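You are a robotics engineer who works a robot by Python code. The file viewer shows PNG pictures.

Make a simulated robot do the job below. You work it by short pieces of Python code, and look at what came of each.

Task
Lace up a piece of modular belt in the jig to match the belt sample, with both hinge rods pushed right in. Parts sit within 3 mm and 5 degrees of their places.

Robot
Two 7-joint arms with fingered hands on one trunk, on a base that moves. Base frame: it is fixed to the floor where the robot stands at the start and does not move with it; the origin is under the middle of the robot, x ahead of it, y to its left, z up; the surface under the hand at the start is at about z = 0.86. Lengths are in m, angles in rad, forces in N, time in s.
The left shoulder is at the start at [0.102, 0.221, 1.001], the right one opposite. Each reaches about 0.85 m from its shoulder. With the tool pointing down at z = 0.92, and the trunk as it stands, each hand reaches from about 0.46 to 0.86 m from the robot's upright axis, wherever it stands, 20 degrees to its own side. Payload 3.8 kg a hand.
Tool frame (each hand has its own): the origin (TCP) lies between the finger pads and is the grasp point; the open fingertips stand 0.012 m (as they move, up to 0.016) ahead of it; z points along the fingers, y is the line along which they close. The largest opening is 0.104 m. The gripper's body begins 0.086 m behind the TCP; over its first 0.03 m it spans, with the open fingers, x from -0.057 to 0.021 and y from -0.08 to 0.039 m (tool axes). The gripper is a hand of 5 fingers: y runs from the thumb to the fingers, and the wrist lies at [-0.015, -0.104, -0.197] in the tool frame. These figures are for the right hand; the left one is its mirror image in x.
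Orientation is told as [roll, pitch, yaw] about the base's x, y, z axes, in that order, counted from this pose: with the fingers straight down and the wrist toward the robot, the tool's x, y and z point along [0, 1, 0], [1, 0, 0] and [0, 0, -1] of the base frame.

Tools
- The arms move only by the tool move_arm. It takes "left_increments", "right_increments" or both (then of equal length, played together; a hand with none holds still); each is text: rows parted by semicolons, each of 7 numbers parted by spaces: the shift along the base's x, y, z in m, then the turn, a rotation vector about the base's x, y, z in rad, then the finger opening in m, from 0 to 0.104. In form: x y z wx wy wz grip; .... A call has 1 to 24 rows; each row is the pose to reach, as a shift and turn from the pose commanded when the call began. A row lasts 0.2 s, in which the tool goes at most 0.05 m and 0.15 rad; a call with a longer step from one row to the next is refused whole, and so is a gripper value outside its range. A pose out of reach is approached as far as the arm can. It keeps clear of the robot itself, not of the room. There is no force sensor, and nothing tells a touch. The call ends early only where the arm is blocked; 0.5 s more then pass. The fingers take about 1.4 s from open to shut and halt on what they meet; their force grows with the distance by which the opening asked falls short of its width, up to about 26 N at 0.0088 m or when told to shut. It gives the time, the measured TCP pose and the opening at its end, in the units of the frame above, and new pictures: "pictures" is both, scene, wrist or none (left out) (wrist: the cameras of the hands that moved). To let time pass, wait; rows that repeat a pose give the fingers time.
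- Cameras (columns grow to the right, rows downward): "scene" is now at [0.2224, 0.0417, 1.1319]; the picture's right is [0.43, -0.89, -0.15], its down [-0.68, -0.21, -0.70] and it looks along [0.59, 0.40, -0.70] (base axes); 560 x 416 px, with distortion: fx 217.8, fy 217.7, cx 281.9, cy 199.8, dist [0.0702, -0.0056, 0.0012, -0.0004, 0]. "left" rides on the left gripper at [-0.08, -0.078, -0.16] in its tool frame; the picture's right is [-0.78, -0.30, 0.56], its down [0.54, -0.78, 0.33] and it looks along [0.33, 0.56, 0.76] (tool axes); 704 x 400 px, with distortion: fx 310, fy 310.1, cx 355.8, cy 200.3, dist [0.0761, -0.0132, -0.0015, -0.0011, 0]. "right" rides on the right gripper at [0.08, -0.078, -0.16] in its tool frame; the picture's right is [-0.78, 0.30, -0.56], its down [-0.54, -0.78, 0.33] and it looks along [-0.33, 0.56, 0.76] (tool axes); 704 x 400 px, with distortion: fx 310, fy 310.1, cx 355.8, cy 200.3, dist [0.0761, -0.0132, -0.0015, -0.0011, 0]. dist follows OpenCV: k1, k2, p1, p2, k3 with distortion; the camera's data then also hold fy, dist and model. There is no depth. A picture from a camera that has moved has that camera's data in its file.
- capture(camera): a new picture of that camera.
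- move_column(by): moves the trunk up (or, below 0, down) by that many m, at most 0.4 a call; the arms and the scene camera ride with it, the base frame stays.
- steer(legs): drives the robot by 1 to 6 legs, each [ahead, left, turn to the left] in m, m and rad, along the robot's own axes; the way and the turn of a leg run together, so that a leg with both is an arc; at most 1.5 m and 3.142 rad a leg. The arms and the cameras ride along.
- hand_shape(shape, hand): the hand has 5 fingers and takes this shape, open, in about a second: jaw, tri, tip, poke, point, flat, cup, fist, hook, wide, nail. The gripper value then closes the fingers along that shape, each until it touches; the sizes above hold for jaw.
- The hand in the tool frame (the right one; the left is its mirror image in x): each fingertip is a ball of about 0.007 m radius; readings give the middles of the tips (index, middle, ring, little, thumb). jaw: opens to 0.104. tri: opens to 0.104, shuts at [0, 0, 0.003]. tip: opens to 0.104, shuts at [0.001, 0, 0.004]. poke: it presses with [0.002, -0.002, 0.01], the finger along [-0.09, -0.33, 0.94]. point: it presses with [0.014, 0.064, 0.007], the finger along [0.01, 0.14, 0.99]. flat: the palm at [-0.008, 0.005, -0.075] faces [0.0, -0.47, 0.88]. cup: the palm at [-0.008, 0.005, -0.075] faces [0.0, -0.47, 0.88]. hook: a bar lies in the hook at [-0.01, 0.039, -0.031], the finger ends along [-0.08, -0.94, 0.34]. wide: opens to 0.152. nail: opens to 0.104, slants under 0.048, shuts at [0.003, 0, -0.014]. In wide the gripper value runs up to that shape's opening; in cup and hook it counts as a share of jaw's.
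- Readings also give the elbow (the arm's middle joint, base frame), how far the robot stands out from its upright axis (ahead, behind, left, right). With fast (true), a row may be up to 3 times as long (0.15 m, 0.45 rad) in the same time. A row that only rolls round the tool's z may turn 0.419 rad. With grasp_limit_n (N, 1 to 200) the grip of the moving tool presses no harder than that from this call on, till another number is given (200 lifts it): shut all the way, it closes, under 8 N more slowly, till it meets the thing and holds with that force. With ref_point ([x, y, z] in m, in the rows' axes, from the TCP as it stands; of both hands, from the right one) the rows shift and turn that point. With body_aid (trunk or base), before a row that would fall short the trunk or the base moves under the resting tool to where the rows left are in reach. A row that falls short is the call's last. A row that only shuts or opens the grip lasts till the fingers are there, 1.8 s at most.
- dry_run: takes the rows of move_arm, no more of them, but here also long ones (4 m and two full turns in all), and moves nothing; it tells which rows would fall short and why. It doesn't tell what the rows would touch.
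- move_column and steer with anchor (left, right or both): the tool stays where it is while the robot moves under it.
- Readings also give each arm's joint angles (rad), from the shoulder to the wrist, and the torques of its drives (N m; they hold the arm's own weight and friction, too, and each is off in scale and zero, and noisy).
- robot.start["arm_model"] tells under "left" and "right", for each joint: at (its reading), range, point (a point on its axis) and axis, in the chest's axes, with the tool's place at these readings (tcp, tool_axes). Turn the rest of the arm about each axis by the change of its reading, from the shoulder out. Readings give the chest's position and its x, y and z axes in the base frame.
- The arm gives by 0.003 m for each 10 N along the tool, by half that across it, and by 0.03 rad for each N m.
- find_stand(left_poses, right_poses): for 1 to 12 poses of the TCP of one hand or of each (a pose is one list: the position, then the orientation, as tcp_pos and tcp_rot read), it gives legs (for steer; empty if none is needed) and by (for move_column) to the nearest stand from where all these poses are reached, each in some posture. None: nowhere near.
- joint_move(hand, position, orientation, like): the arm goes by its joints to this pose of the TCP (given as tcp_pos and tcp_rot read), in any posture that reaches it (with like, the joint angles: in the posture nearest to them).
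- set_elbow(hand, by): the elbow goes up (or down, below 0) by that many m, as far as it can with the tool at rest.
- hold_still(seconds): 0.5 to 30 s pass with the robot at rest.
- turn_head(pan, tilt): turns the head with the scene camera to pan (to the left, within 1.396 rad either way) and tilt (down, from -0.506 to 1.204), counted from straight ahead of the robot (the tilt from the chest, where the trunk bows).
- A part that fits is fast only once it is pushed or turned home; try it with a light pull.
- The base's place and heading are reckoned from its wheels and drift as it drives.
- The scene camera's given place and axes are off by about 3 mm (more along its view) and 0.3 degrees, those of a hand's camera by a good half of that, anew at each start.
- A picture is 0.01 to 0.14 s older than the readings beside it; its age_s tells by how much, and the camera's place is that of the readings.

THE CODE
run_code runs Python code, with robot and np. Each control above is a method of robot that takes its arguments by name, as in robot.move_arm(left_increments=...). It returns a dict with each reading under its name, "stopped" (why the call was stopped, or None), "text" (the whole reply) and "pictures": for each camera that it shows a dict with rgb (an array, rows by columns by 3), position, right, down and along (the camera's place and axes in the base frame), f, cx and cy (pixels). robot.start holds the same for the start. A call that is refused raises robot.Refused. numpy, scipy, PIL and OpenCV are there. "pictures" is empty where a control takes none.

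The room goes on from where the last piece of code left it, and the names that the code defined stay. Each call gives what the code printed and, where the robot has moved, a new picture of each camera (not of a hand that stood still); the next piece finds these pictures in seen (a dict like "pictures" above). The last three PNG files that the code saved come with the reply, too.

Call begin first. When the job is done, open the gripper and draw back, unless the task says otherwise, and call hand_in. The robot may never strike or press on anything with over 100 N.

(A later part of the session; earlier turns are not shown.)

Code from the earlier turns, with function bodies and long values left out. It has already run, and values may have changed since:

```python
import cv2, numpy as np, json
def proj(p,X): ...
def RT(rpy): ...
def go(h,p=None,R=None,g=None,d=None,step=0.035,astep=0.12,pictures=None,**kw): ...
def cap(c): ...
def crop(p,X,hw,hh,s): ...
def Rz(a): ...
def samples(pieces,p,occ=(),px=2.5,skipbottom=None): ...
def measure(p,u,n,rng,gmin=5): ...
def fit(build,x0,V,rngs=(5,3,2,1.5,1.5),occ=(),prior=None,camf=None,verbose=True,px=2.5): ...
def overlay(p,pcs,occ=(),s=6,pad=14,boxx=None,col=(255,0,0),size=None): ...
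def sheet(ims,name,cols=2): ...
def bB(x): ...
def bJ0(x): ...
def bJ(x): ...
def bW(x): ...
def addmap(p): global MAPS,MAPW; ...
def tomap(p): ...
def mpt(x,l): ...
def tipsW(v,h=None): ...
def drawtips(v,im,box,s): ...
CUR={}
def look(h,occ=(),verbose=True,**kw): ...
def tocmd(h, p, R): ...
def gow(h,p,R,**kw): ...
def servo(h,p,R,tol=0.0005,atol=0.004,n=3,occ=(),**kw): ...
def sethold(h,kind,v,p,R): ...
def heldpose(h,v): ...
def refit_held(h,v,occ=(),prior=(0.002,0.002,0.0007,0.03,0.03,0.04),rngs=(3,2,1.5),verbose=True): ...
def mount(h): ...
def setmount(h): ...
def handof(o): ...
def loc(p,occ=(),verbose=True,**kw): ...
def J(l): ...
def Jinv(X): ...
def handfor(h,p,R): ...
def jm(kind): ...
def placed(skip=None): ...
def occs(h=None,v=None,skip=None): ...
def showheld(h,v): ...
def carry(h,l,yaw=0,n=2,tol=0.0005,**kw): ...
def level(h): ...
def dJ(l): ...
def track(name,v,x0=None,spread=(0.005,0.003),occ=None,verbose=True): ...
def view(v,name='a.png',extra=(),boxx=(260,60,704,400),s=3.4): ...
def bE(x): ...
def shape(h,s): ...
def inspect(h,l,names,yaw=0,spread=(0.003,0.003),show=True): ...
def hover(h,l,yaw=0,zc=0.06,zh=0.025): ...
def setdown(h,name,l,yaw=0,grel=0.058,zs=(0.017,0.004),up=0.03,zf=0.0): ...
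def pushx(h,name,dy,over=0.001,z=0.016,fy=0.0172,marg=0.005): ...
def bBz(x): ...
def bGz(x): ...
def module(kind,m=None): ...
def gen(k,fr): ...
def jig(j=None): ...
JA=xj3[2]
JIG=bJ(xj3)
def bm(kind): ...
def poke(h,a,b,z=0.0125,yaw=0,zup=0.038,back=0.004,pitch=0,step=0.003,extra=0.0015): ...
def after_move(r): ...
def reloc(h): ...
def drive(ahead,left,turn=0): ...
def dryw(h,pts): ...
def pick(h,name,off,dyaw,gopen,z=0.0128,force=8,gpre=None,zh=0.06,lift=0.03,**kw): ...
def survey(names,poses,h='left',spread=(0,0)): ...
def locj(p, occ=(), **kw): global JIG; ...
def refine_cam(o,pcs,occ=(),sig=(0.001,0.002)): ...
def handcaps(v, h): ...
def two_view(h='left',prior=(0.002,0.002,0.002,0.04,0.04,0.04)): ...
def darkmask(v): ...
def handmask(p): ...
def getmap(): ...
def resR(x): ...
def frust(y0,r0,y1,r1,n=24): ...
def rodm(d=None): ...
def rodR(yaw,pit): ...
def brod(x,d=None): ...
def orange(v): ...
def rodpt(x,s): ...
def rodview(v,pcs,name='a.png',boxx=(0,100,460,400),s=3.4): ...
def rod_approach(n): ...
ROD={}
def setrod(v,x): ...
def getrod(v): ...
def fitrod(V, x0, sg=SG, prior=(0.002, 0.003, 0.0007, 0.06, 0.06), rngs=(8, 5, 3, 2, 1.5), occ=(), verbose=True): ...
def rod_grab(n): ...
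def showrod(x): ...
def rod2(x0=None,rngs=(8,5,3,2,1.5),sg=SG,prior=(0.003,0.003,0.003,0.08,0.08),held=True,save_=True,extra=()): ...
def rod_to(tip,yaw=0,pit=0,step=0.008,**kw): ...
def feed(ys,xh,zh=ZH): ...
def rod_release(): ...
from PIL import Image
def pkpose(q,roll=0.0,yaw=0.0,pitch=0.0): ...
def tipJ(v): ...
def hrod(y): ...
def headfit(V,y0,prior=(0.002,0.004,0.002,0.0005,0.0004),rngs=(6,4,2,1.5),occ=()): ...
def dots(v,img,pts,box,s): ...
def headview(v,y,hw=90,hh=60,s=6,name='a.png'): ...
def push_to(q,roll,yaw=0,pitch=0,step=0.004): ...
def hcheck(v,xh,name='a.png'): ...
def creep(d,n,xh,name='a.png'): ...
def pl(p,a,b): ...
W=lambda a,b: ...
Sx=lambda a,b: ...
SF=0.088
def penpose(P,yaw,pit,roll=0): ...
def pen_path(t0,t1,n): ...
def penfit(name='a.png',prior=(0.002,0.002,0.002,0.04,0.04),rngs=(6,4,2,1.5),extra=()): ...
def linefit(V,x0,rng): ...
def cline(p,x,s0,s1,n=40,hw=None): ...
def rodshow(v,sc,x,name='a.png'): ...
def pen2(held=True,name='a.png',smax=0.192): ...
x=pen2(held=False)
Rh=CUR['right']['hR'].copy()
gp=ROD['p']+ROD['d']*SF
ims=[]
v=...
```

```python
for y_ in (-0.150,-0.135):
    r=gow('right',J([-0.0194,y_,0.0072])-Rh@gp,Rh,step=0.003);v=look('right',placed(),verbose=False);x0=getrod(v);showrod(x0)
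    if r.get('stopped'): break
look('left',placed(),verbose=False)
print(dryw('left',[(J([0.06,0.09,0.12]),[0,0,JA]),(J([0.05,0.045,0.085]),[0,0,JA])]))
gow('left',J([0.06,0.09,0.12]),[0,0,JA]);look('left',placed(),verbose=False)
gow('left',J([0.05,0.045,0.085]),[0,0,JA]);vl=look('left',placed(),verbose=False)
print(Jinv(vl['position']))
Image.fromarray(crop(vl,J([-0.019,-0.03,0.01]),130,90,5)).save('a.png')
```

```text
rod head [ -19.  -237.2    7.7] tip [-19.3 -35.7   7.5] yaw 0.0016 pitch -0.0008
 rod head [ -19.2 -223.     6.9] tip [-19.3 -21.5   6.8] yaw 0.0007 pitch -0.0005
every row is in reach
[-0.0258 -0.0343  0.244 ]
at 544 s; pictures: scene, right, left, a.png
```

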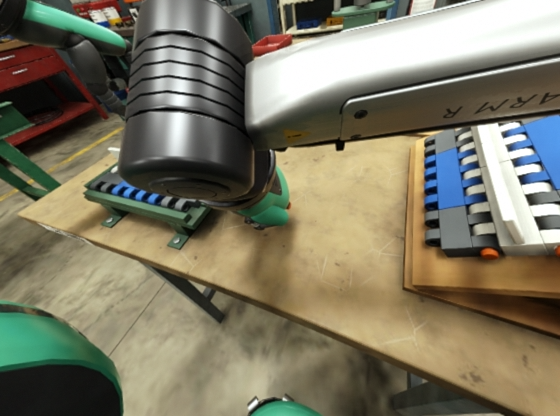

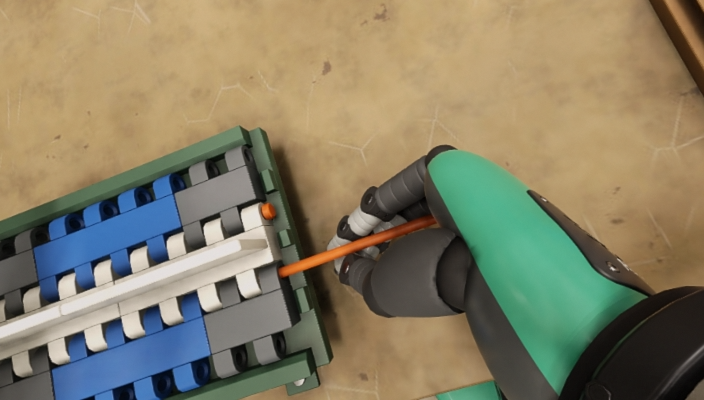

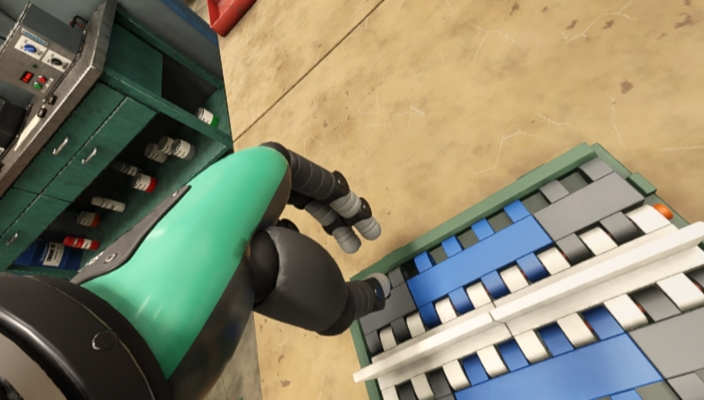

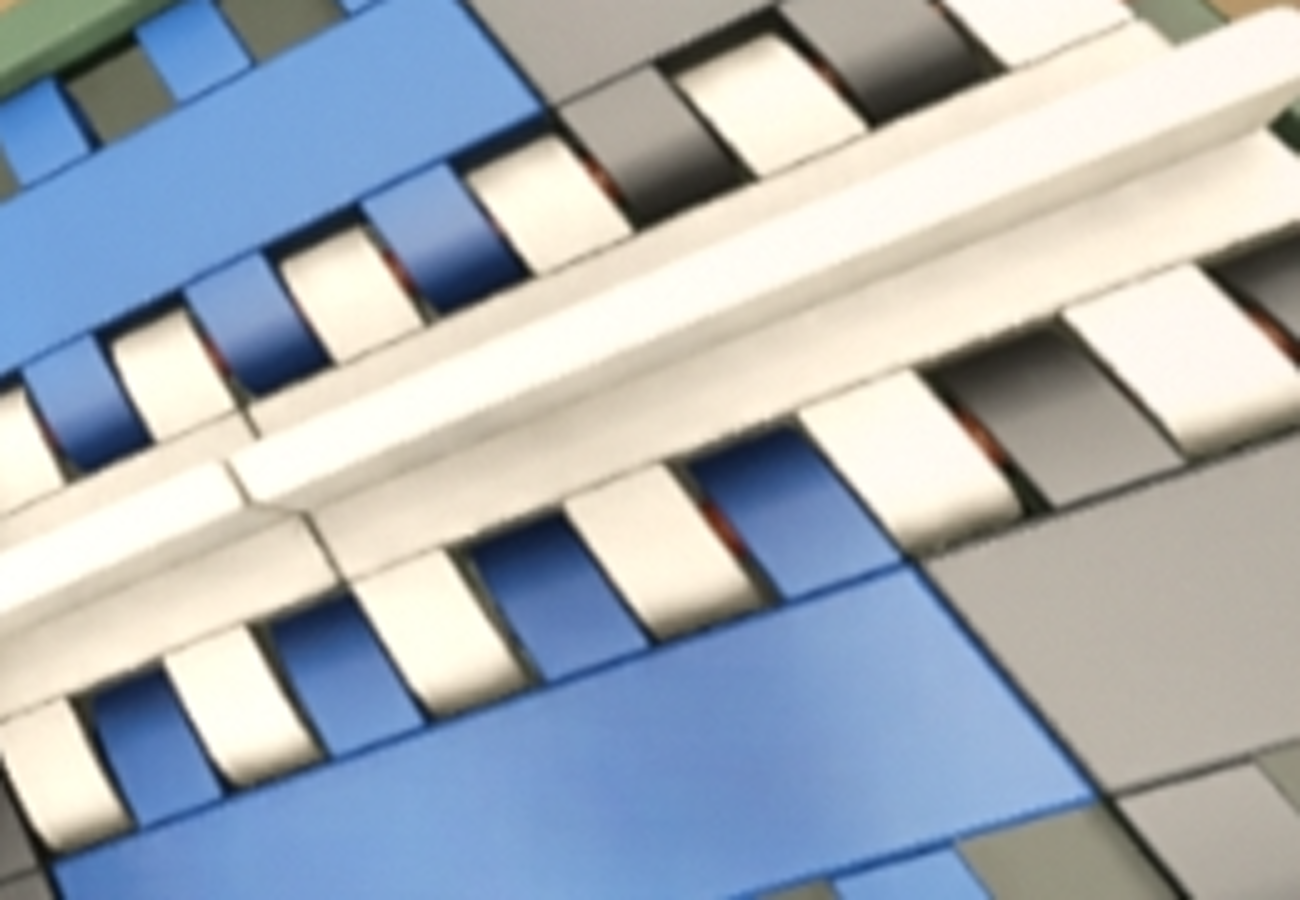

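```python
sc=loc(cap('scene'),placed(),sig=(0.004,0.006),verbose=False)
x0=getrod(CUR['right'])
a=overlay(sc,brod(x0),boxx=(200,165,320,245),s=9,col=(0,255,0));b=cv2.resize(sc['rgb'][165:245,200:320],None,fx=9,fy=9,interpolation=cv2.INTER_CUBIC)
sheet([a,b],'a.png',1)
for l,rp in (([0.13,-0.10,0.07],[0,0,-1.6]),([0.13,-0.12,0.05],[-0.0,0.0,-2.0]),([0.15,-0.1,0.04],[-0.7,0,-1.6]),([0.15,-0.1,0.04],[-0.7,0.4,-1.3]),([0.12,-0.08,0.04],[-0.9,0.3,-1.0])):
    R=RT(rp);p=J(l);c=p+R@[-0.08,-0.078,-0.16];al=R@[0.33,0.56,0.76];t=J([-0.02,-0.2,0.0])-c
    print(l,rp,'cam',np.round(Jinv(c),3),'off-axis',np.degrees(np.arccos(al@t/np.linalg.norm(t))).round(),dryw('left',[(p,R)])[:150])
```

```text
[0.13, -0.1, 0.07] [0, 0, -1.6] cam [ 0.057 -0.015  0.23 ] off-axis 31.0 every row is in reach
[0.13, -0.12, 0.05] [-0.0, 0.0, -2.0] cam [ 0.096 -0.013  0.21 ] off-axis 24.0 every row is in reach
[0.15, -0.1, 0.04] [-0.7, 0, -1.6] cam [ 0.199 -0.026  0.214] off-axis 22.0 left hand would fall short: row 1 (row 1: joint 5, 6 at its end (1 is at the shoulder); short by 0.014 m and 0.14 rad; no clear posture reaches the la
[0.15, -0.1, 0.04] [-0.7, 0.4, -1.3] cam [ 0.19  -0.087  0.231] off-axis 30.0 every row is in reach
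[0.12, -0.08, 0.04] [-0.9, 0.3, -1.0] cam [ 0.173 -0.02   0.218] off-axis 26.0 every row is in reach
at 544 s; pictures: scene, a.png
```

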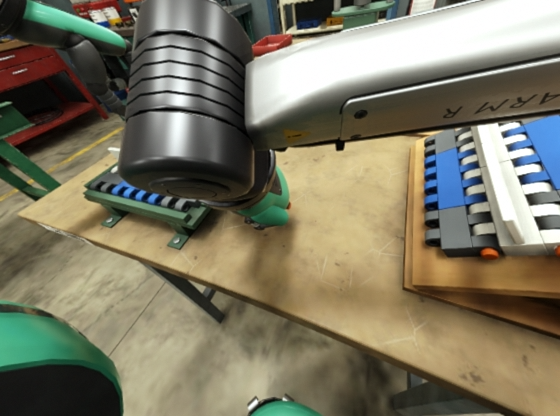

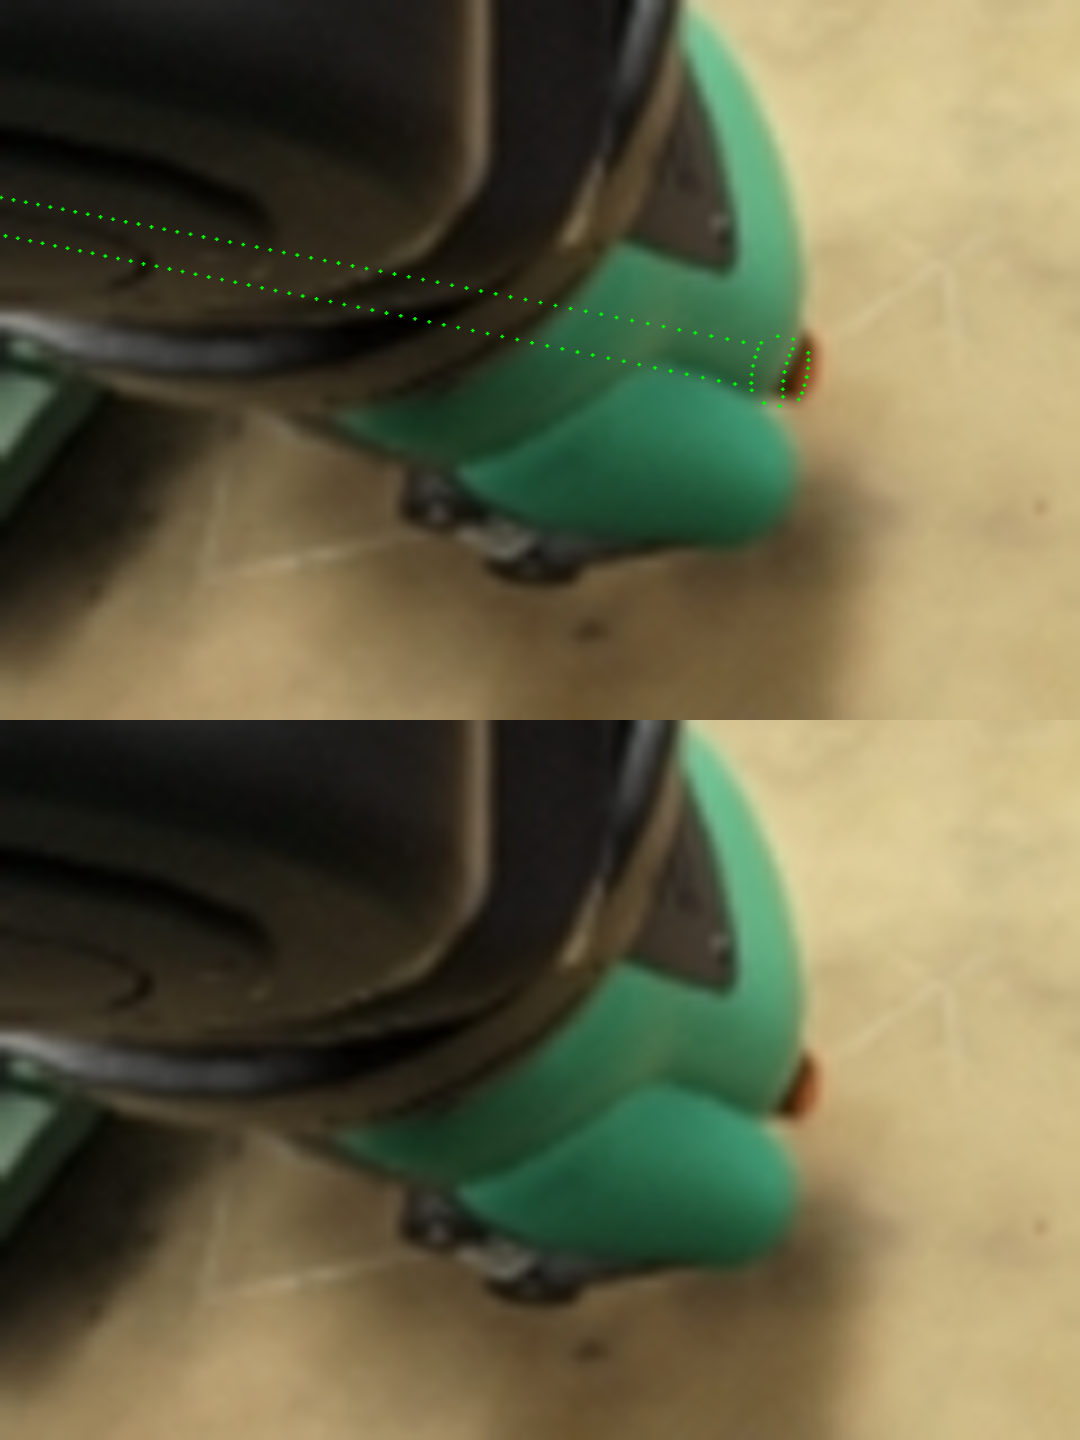

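```python
pts=[(J([0.10,0.02,0.10]),[-0.2,0.1,-0.5]),(J([0.16,-0.05,0.08]),[-0.5,0.3,-1.0]),(J([0.16,-0.13,0.04]),[-0.7,0.4,-1.35])]
print(dryw('left',pts))
for p,R in pts:
    r=gow('left',p,R);vl=look('left',placed(),verbose=False)
    if r.get('stopped'): break
print(Jinv(vl['position']))
Image.fromarray(crop(vl,J([-0.019,-0.18,0.01]),110,80,6)).save('a.png')
```

```text
left hand would fall short: row 3 (row 3: joint 2, 6 at its end (1 is at the shoulder); short by 0.01 m and 0.052 rad; another posture of the arm reaches the last pose; with body_aid the robot looks for a place from which the rows are in reach)
[ 0.1936 -0.1086  0.2352]
at 549 s; pictures: scene, left, a.png
```

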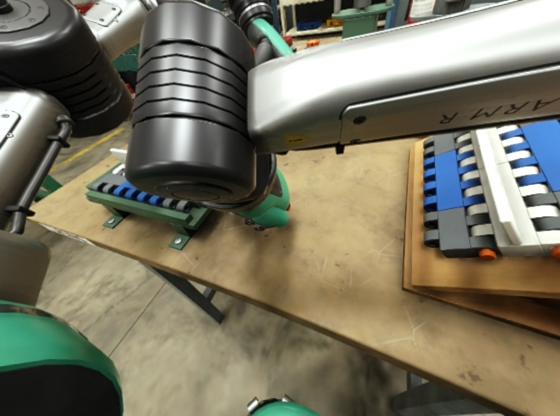

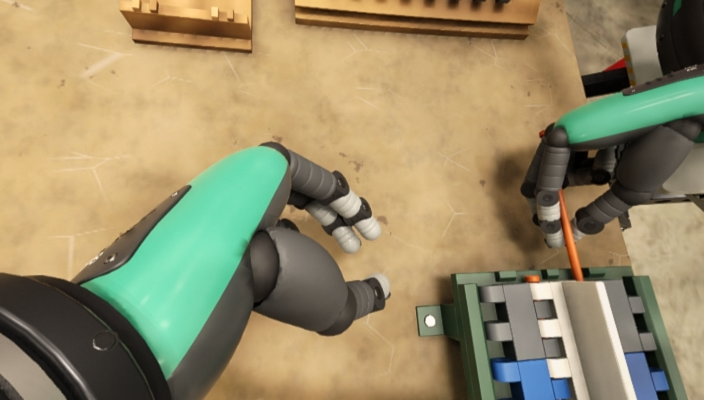

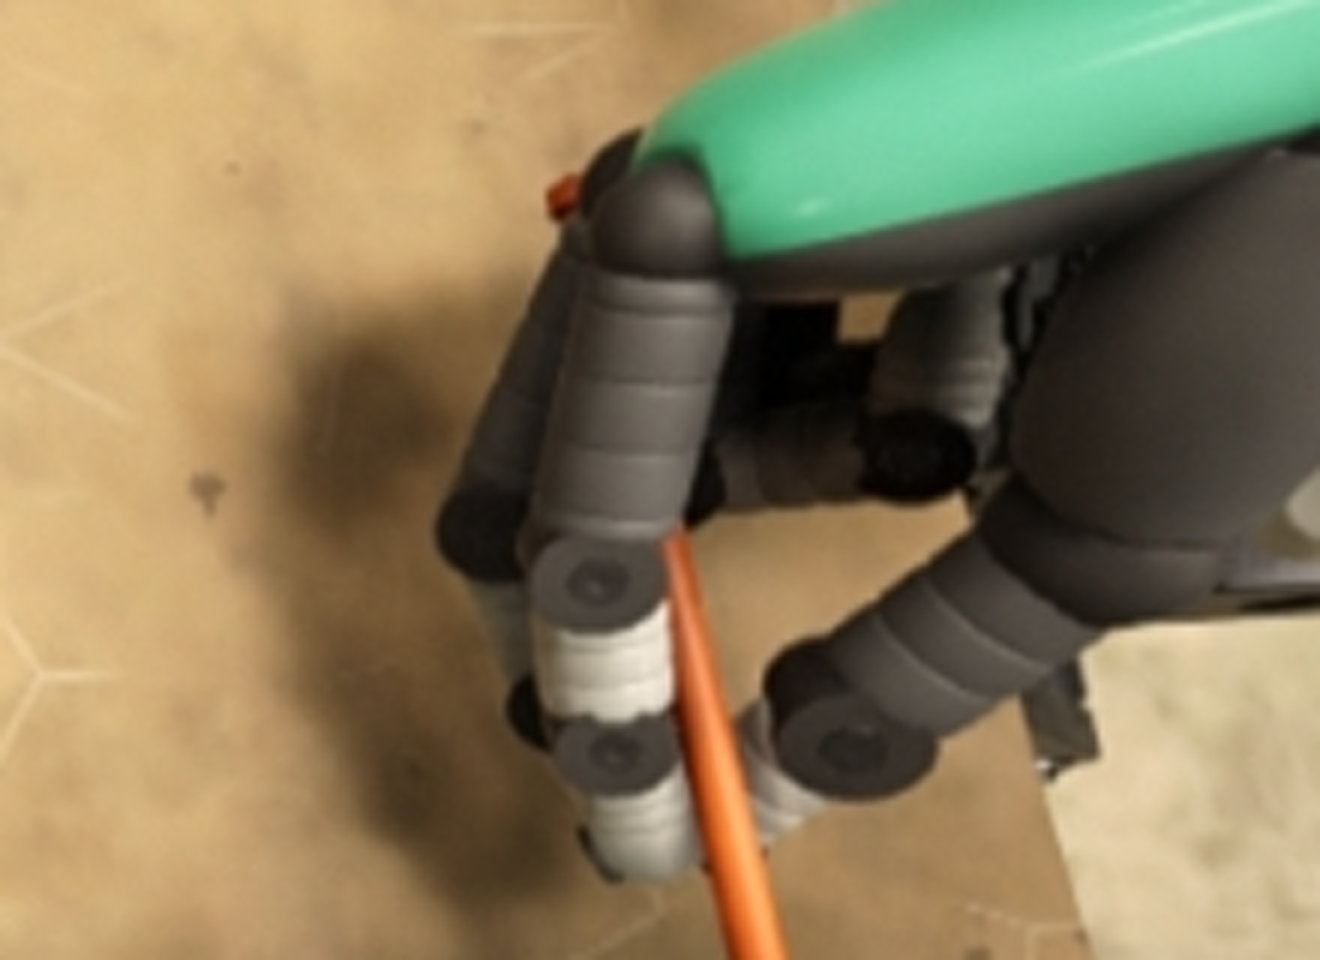

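```python
def lview(c=(-0.019,-0.19,0.0),s=4):
    p=look('left',placed(),verbose=False);im=crop(p,J(c),90,75,s)
    u,w=proj(p,J(c))[0];u=int(np.clip(u,90,704-90));w=int(np.clip(w,75,400-75))
    return dots(p,im,[J([-0.0194,-0.2255,0.0065])],(u-90,w-75),s)
ims=[lview()]
go('right',g=0.02);ims.append(lview())
go('right',d=dJ([0,-0.004,0.0005]),g=0.045);v=look('right',placed(),verbose=False);ims.append(lview())
print(np.round(Jinv(tipsW(v))*1000,1))
sheet(ims,'a.png',2)
```

```text
[[   0.3 -148.9  -14.2]
 [ -11.8 -157.   -25.1]
 [ -49.6 -191.6   25.7]
 [ -57.5 -202.6   25.2]
 [ -48.2 -127.4   10.6]]
at 551 s; pictures: scene, right, a.png
```

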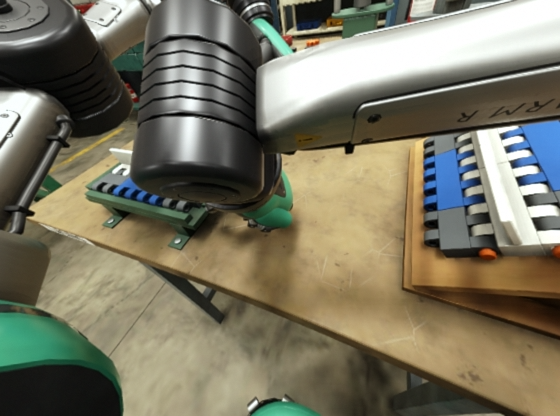

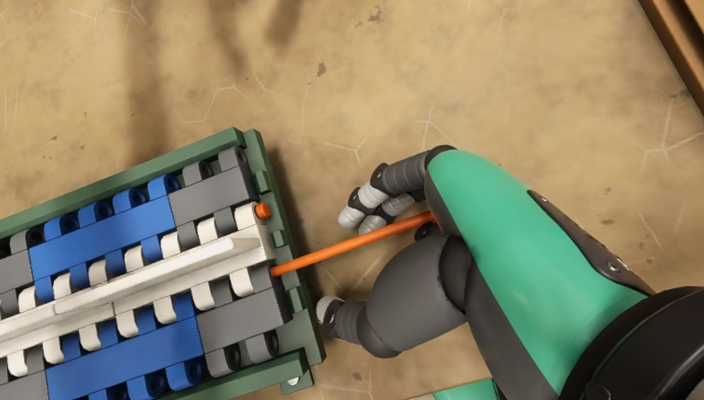

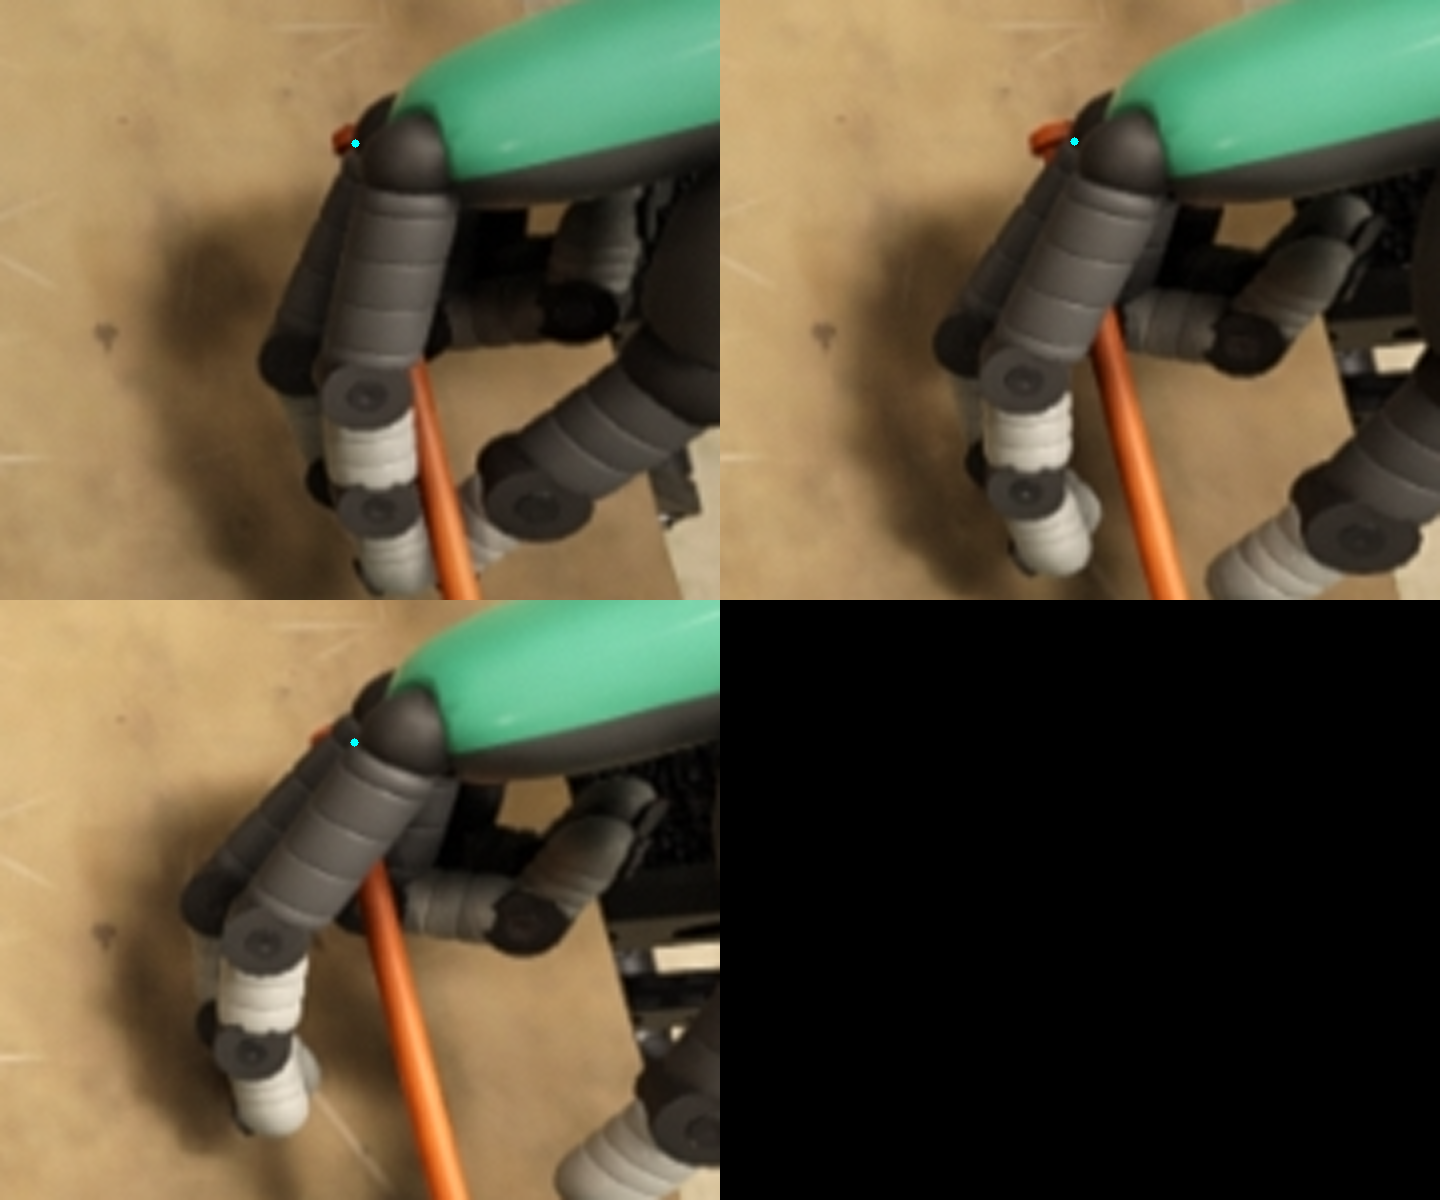

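```python
ims=[]
go('right',d=dJ([-0.004,0.0,0.0025]),step=0.002);ims.append(lview())
go('right',d=dJ([-0.0005,-0.010,0.0]),step=0.003);ims.append(lview())
go('right',d=dJ([0,-0.010,0.0]),step=0.003);ims.append(lview())
v=look('right',placed(),verbose=False)
ims.append(overlay(v,placed()+brod(np.r_[J([-0.0194,-0.223,0.007]),JA,0]),occ=JIG,boxx=(220,170,460,370),s=3,col=(0,255,0)))
sheet(ims,'a.png',2)
```

```text
at 555 s; pictures: scene, right, a.png
```

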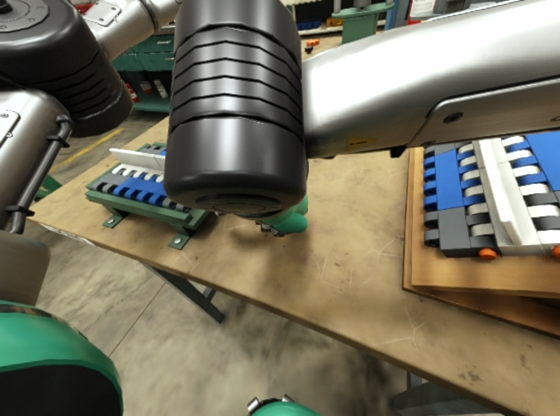

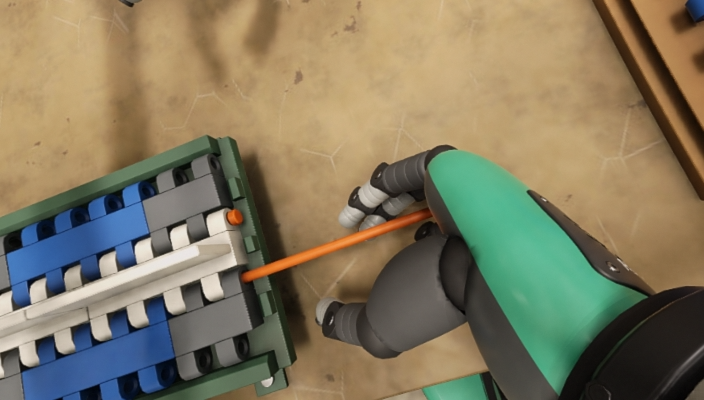

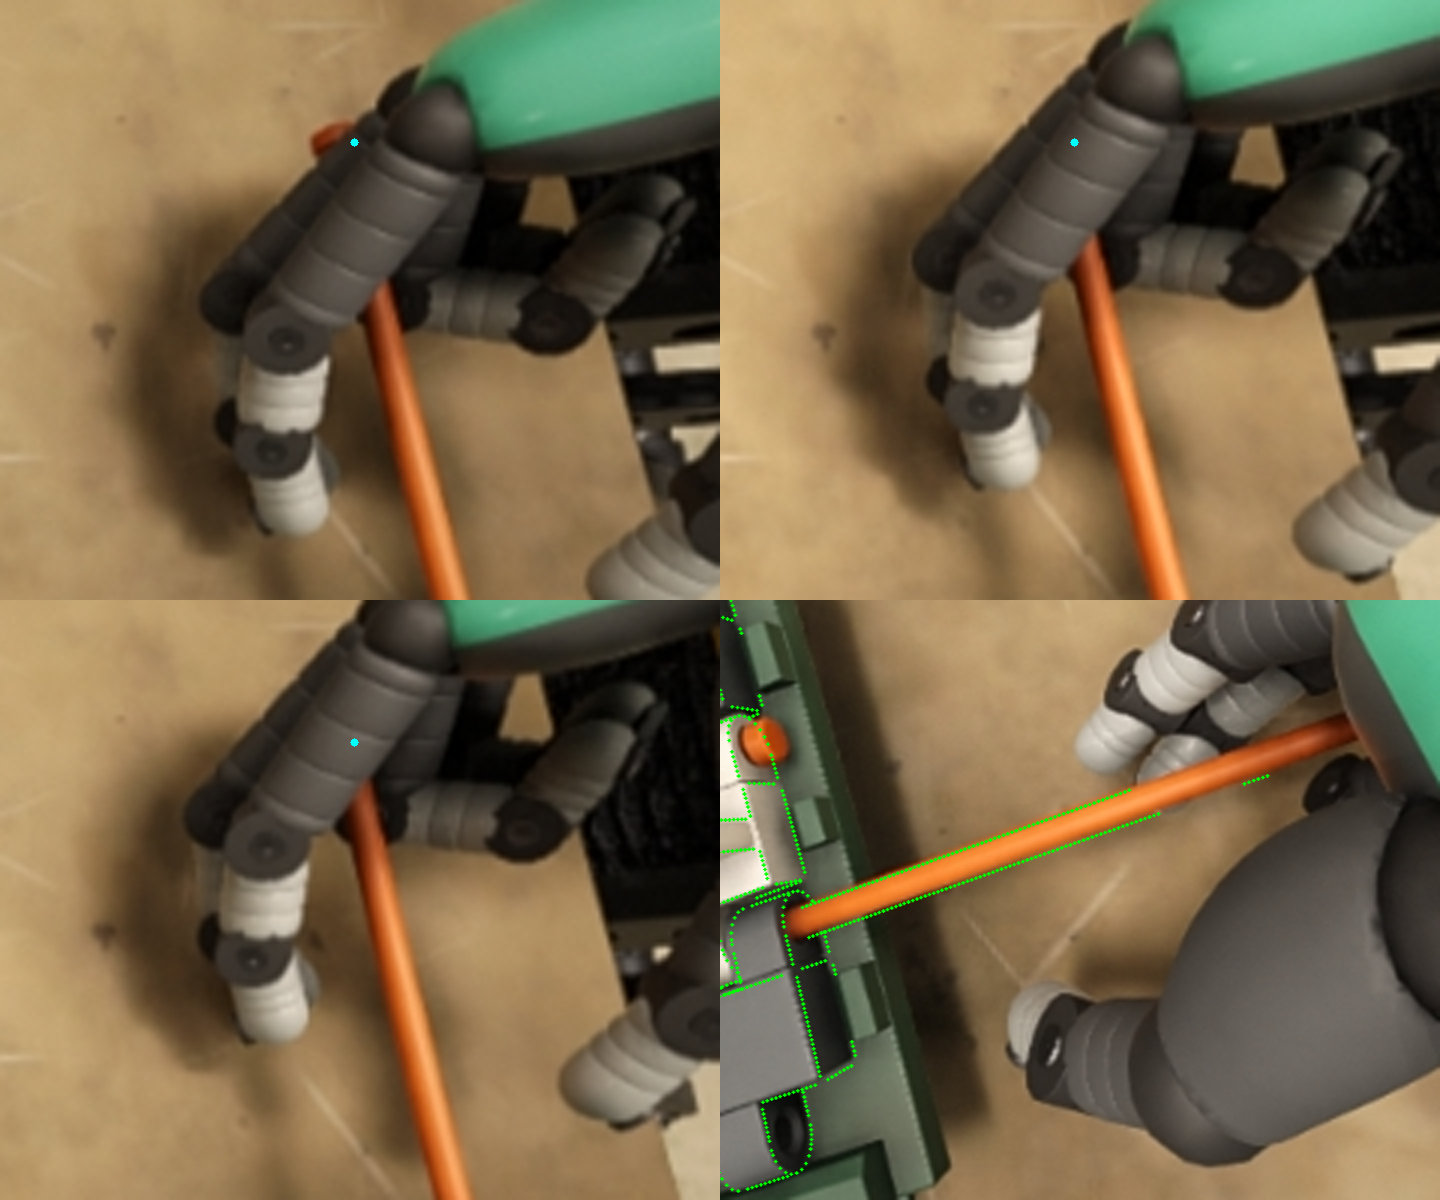

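```python
ims=[]
go('right',d=dJ([-0.0015,-0.008,0.0005]),step=0.003);ims.append(lview())
go('right',d=dJ([-0.0005,-0.008,0.0]),step=0.003);ims.append(lview())
go('right',d=dJ([0,-0.008,0.0]),step=0.003);ims.append(lview())
v=look('right',placed(),verbose=False)
ims.append(overlay(v,placed()+brod(np.r_[J([-0.0194,-0.223,0.007]),JA,0]),occ=JIG,boxx=(200,170,440,370),s=3,col=(0,255,0)))
sheet(ims,'a.png',2)
```

```text
at 557 s; pictures: scene, right, a.png
```

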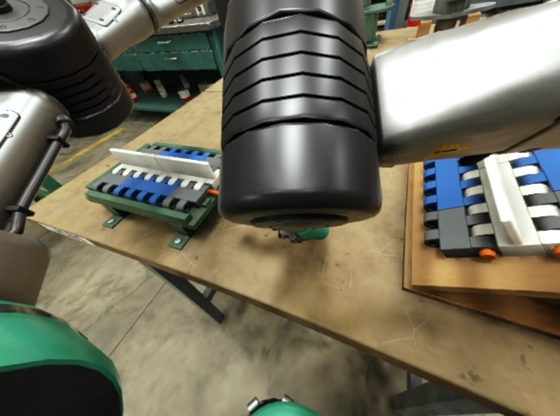

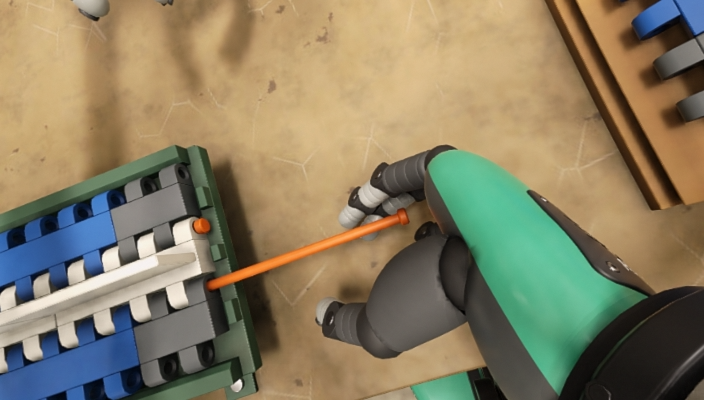

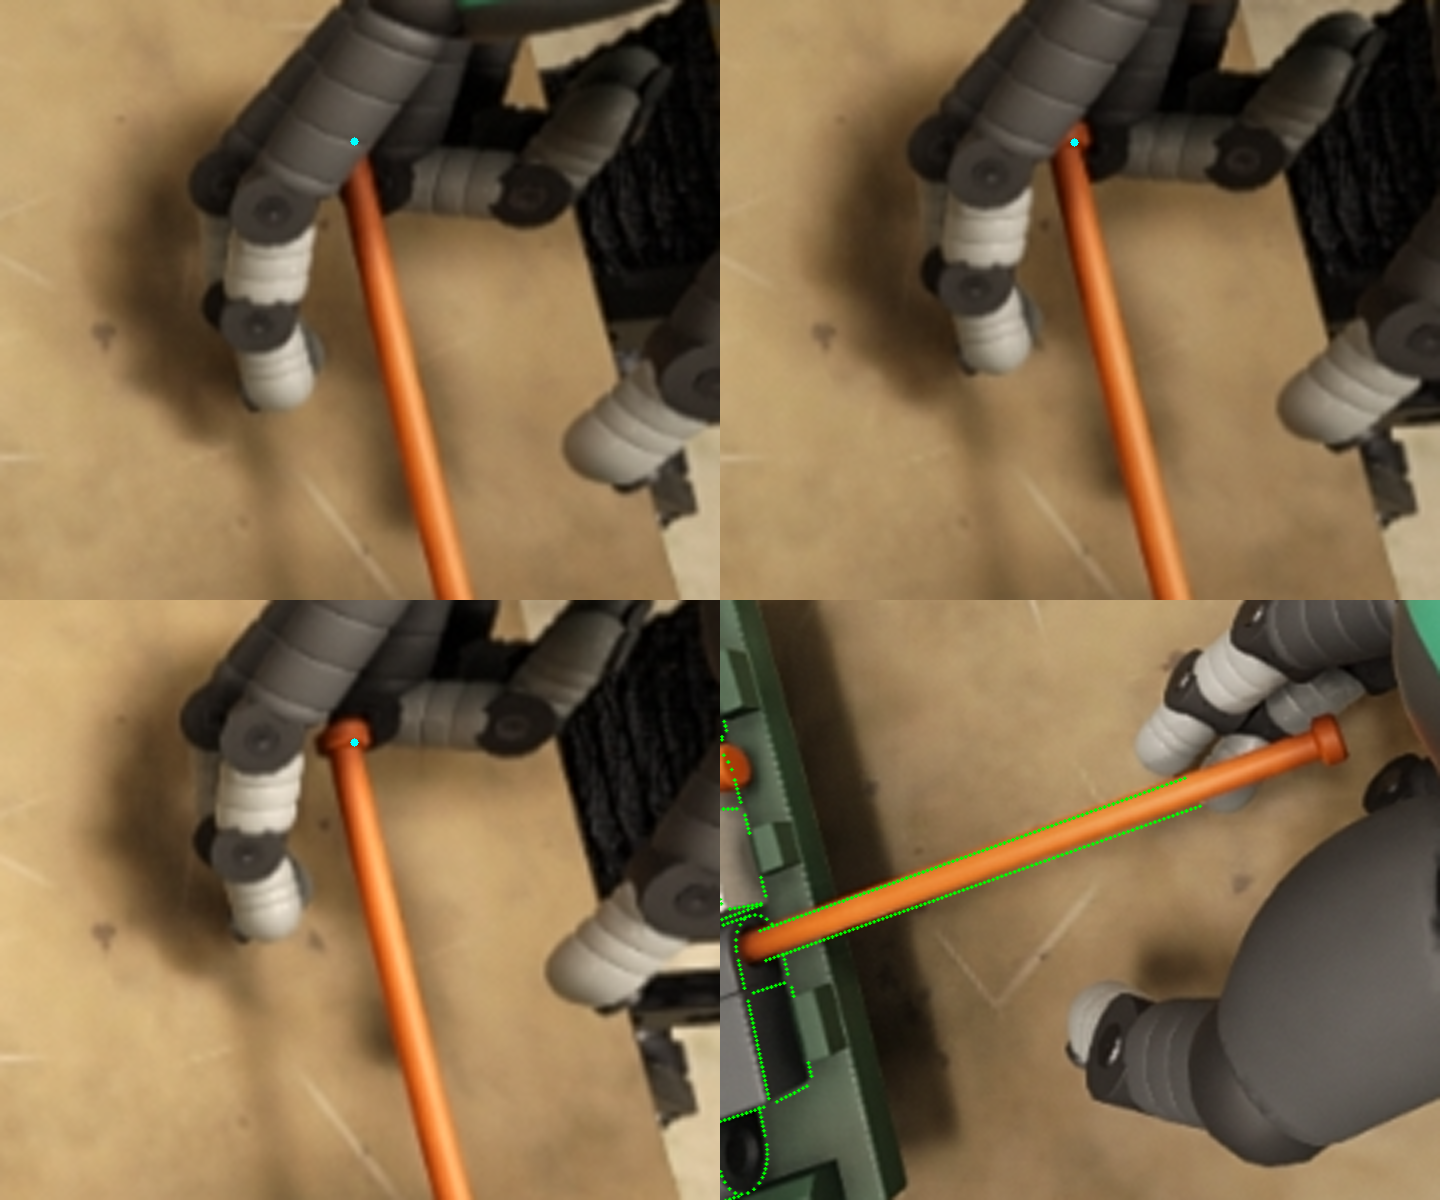

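```python
go('right',d=dJ([0.0,-0.014,0.0]),step=0.005)
go('right',d=dJ([0.014,-0.022,0.002]),step=0.005);v=look('right',placed(),verbose=False);print(np.round(Jinv(tipsW(v))*1000,1))
go('right',d=dJ([0.0,-0.004,0.06]),step=0.01);v=look('right',placed(),verbose=False);vl2=look('left',placed(),verbose=False)
gow('left',J([0.16,-0.05,0.10]),[-0.5,0.3,-1.0]);look('left',placed(),verbose=False)
gow('left',J([0.10,0.05,0.13]),[-0.1,0.1,-0.6]);look('left',placed(),verbose=False)
gow('left',[0.45,0.52,1.06],[0,0,-0.6]);look('left',placed(),verbose=False)
v=look('right',placed(),verbose=False)
p,R=pkpose([-0.019,-0.255,0.065],0.25);gow('right',p,R,astep=0.08)
shape('right','poke');v1=look('right',placed(),verbose=False)
y=headfit([vl2,v1],[-0.0185,-0.223,0.005,-0.0194,0.0068],prior=(0.002,0.004,0.002,0.0001,0.0001));headview(v1,y)
print(dryw('right',[pkpose([-0.019,-0.24,0.005],0.25),pkpose([-0.019,-0.15,0.007],0.25),pkpose([-0.019,-0.15,0.007],0.5),pkpose([-0.019,-0.104,0.009],0.5)]))
```

```text
[[   7.8 -228.7   -8.7]
 [  -4.3 -236.8  -19.6]
 [ -42.1 -271.3   31.3]
 [ -49.9 -282.4   30.8]
 [ -41.7 -206.6   17.4]]
 head [ -18.2 -224.6    4.8  -19.2    6.4] sd [0.1 0.1 0.1 0.1 0.1] med 0.23 inl 0.84
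every row is in reach
at 569 s; pictures: scene, right, left, a.png
```

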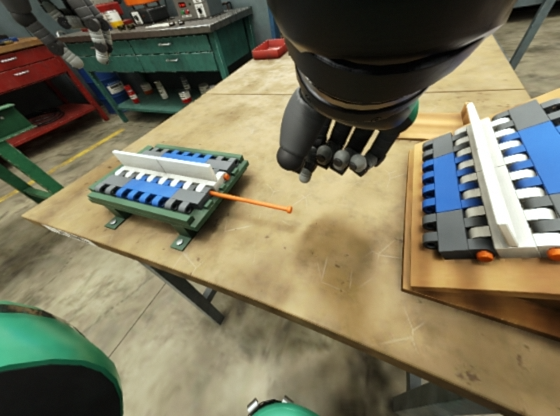

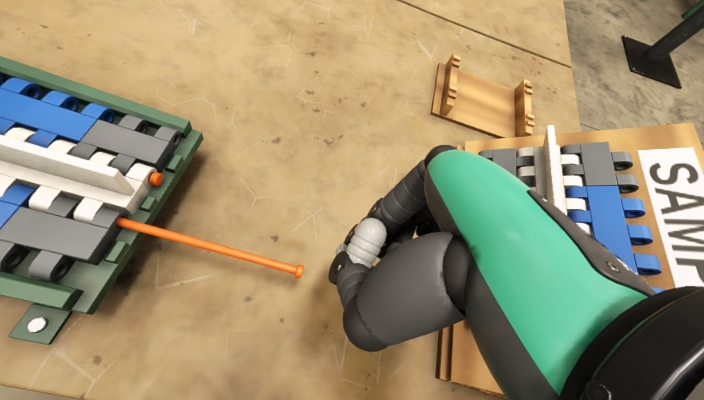

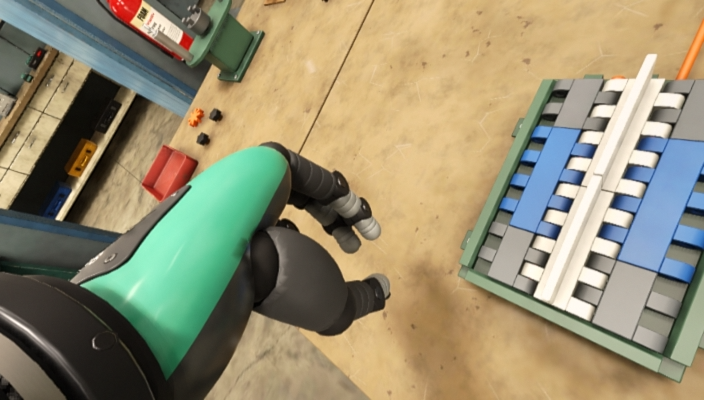

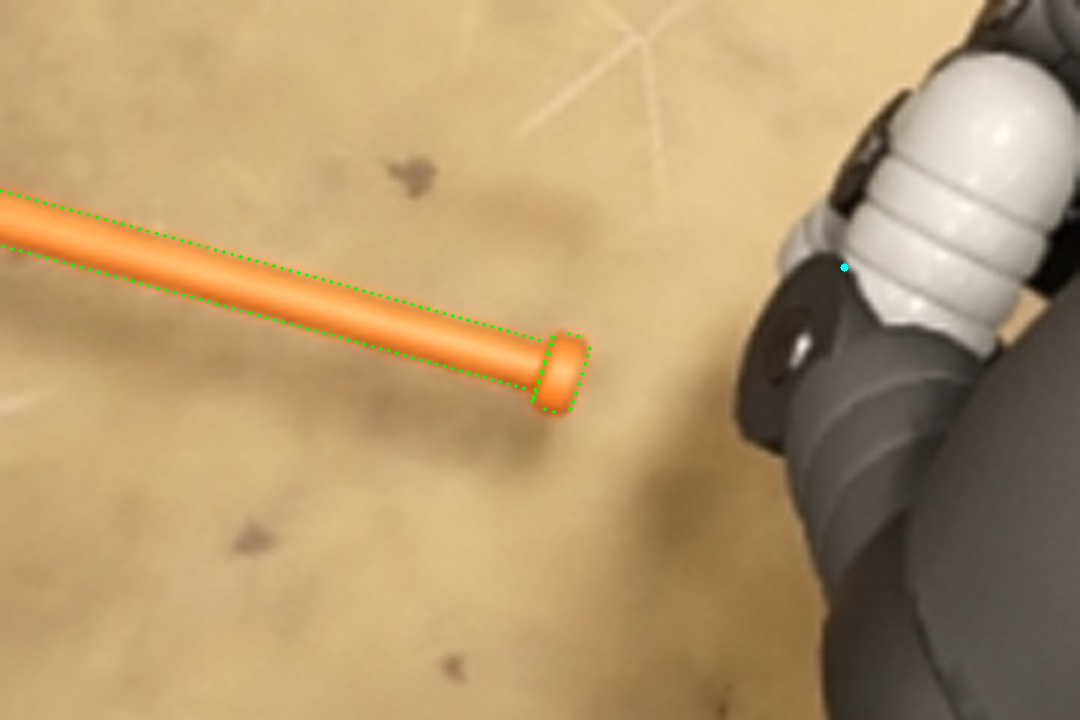

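```python
print(np.round(v1['right_tips']*1000,1))
p,R=pkpose([-0.0183,-0.246,0.022],0.25);gow('right',p,R,step=0.015);v2=look('right',placed(),verbose=False)
print(np.round(v2['right_tips']*1000,1))
p,R=pkpose([-0.0183,-0.242,0.0048],0.25)
v3=servo('right',p,R,n=2,tol=0.0007,atol=0.012,occ=placed(),step=0.01)
y=headfit([vl2,v1,v2,v3],y,prior=(0.002,0.004,0.002,0.0001,0.0001));headview(v3,y,name='b.png')
print('tip',np.round(Jinv(tipsW(v3))[0]*1000,1))
v=push_to([-0.0186,-0.213,0.0053],0.25);y=hcheck(v,-0.0192)
```

```text
[[  0.5   6.8   5.4]
 [ -9.7  -3.2 -41.9]
 [-25.5  -7.2 -48.6]
 [-38.3  -9.  -55.1]
 [ 10.9   0.6 -37.5]]
[[  1.8  -0.3   3.1]
 [ -9.   -1.9 -46.9]
 [-24.7  -6.4 -55.4]
 [-37.1  -9.1 -60.2]
 [  6.4  -2.5 -40.2]]
 servo err mm [0.5 0.3 0.5] rot [ 0.0009 -0.0033 -0.0011]
 head [ -18.3 -224.5    4.7  -18.7    6.9] sd [0.  0.1 0.1 0.1 0.1] med 0.18 inl 0.80
tip [ -18.8 -242.1    5.1]
tip [ -18.7 -213.     5.1] read [ -19.7 -213.4    4.9] aim [ -18.6 -213.     5.3] None
 head [ -18.4 -200.7    5.   -18.8    6.8] sd [0.1 0.2 0.3 0.1 0.1] med 0.13 inl 0.80
at 573 s; pictures: scene, right, b.png, a.png
```

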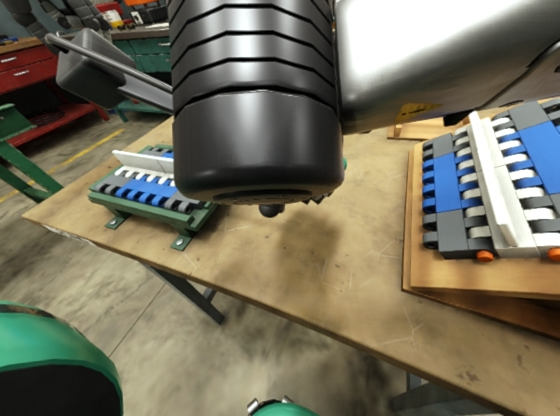

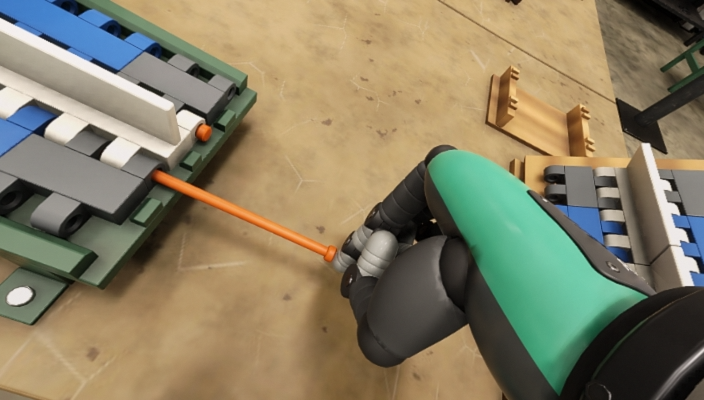

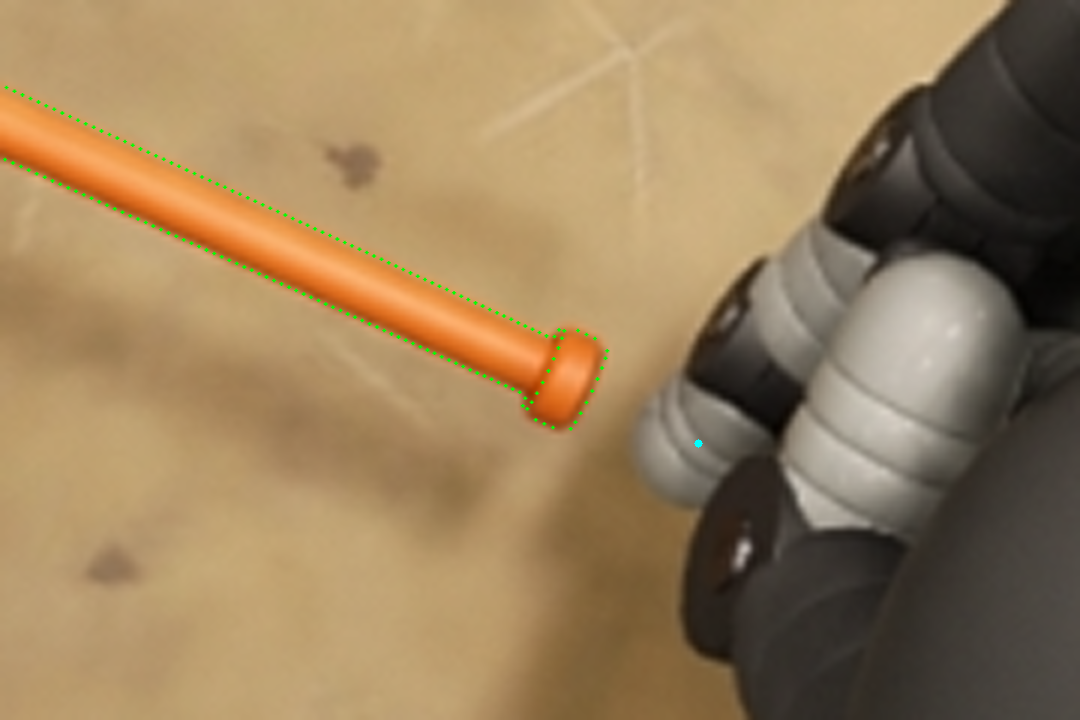

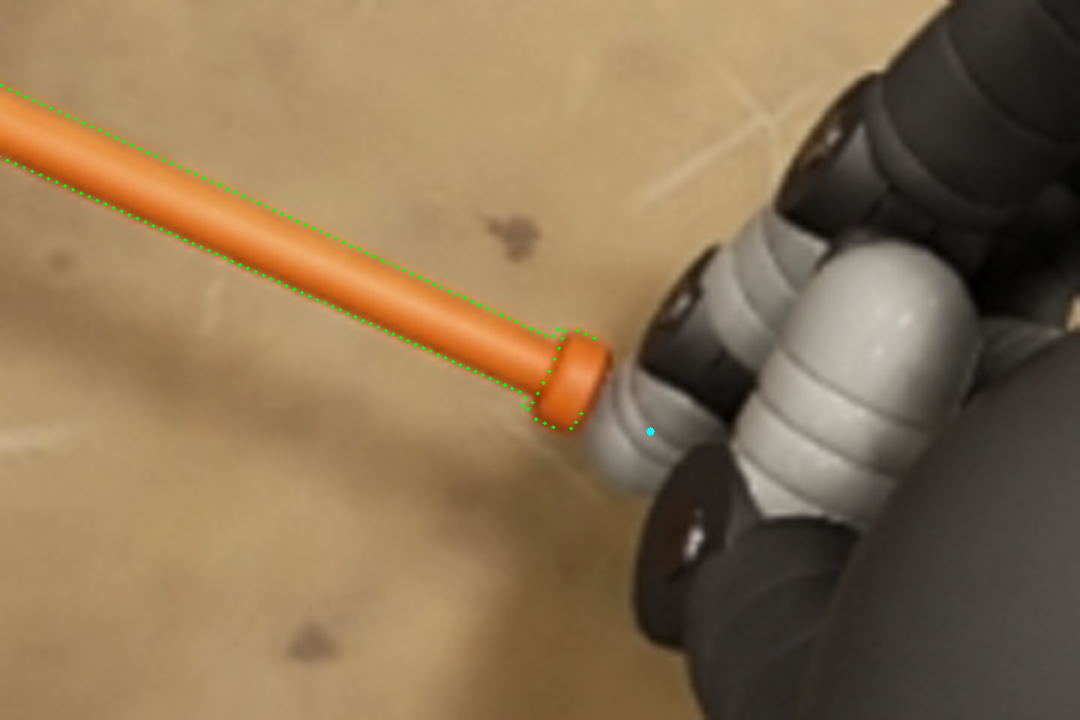

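```python
PKR=np.array([0.0018,-0.0003,0.0031]);ok=True
for q in ([-0.0189,-0.191,0.0058],[-0.0191,-0.169,0.0063],[-0.0192,-0.148,0.0067]):
    v=push_to(q,0.25);y=hcheck(v,-0.0192)
    if abs(y[1]-q[1]-0.0125)>0.002 or abs(tipJ(v)[1]-q[1])>0.002: ok=False;break
print(ok)
```

```text
tip [ -19.6 -191.1    5.3] read [ -19.6 -191.1    5.3] aim [ -18.9 -191.     5.8] None
 head [ -18.3 -178.5    5.4  -18.6    6.8] sd [0.1 0.1 0.2 0.1 0.1] med 0.18 inl 0.82
tip [ -19.  -169.3    6.5] read [ -19.  -169.3    6.5] aim [ -19.1 -169.     6.3] None
 head [ -18.7 -156.6    6.5  -18.7    6.8] sd [0.1 0.1 0.3 0.1 0.1] med 0.18 inl 0.82
tip [ -18.8 -147.3    6.6] read [ -18.8 -147.3    6.6] aim [ -19.2 -148.     6.7] None
 head [ -20.4 -134.7   10.4  -18.7    6.8] sd [0.3 0.1 0.7 0.1 0.1] med 0.20 inl 0.83
True
at 578 s; pictures: scene, right, a.png
```

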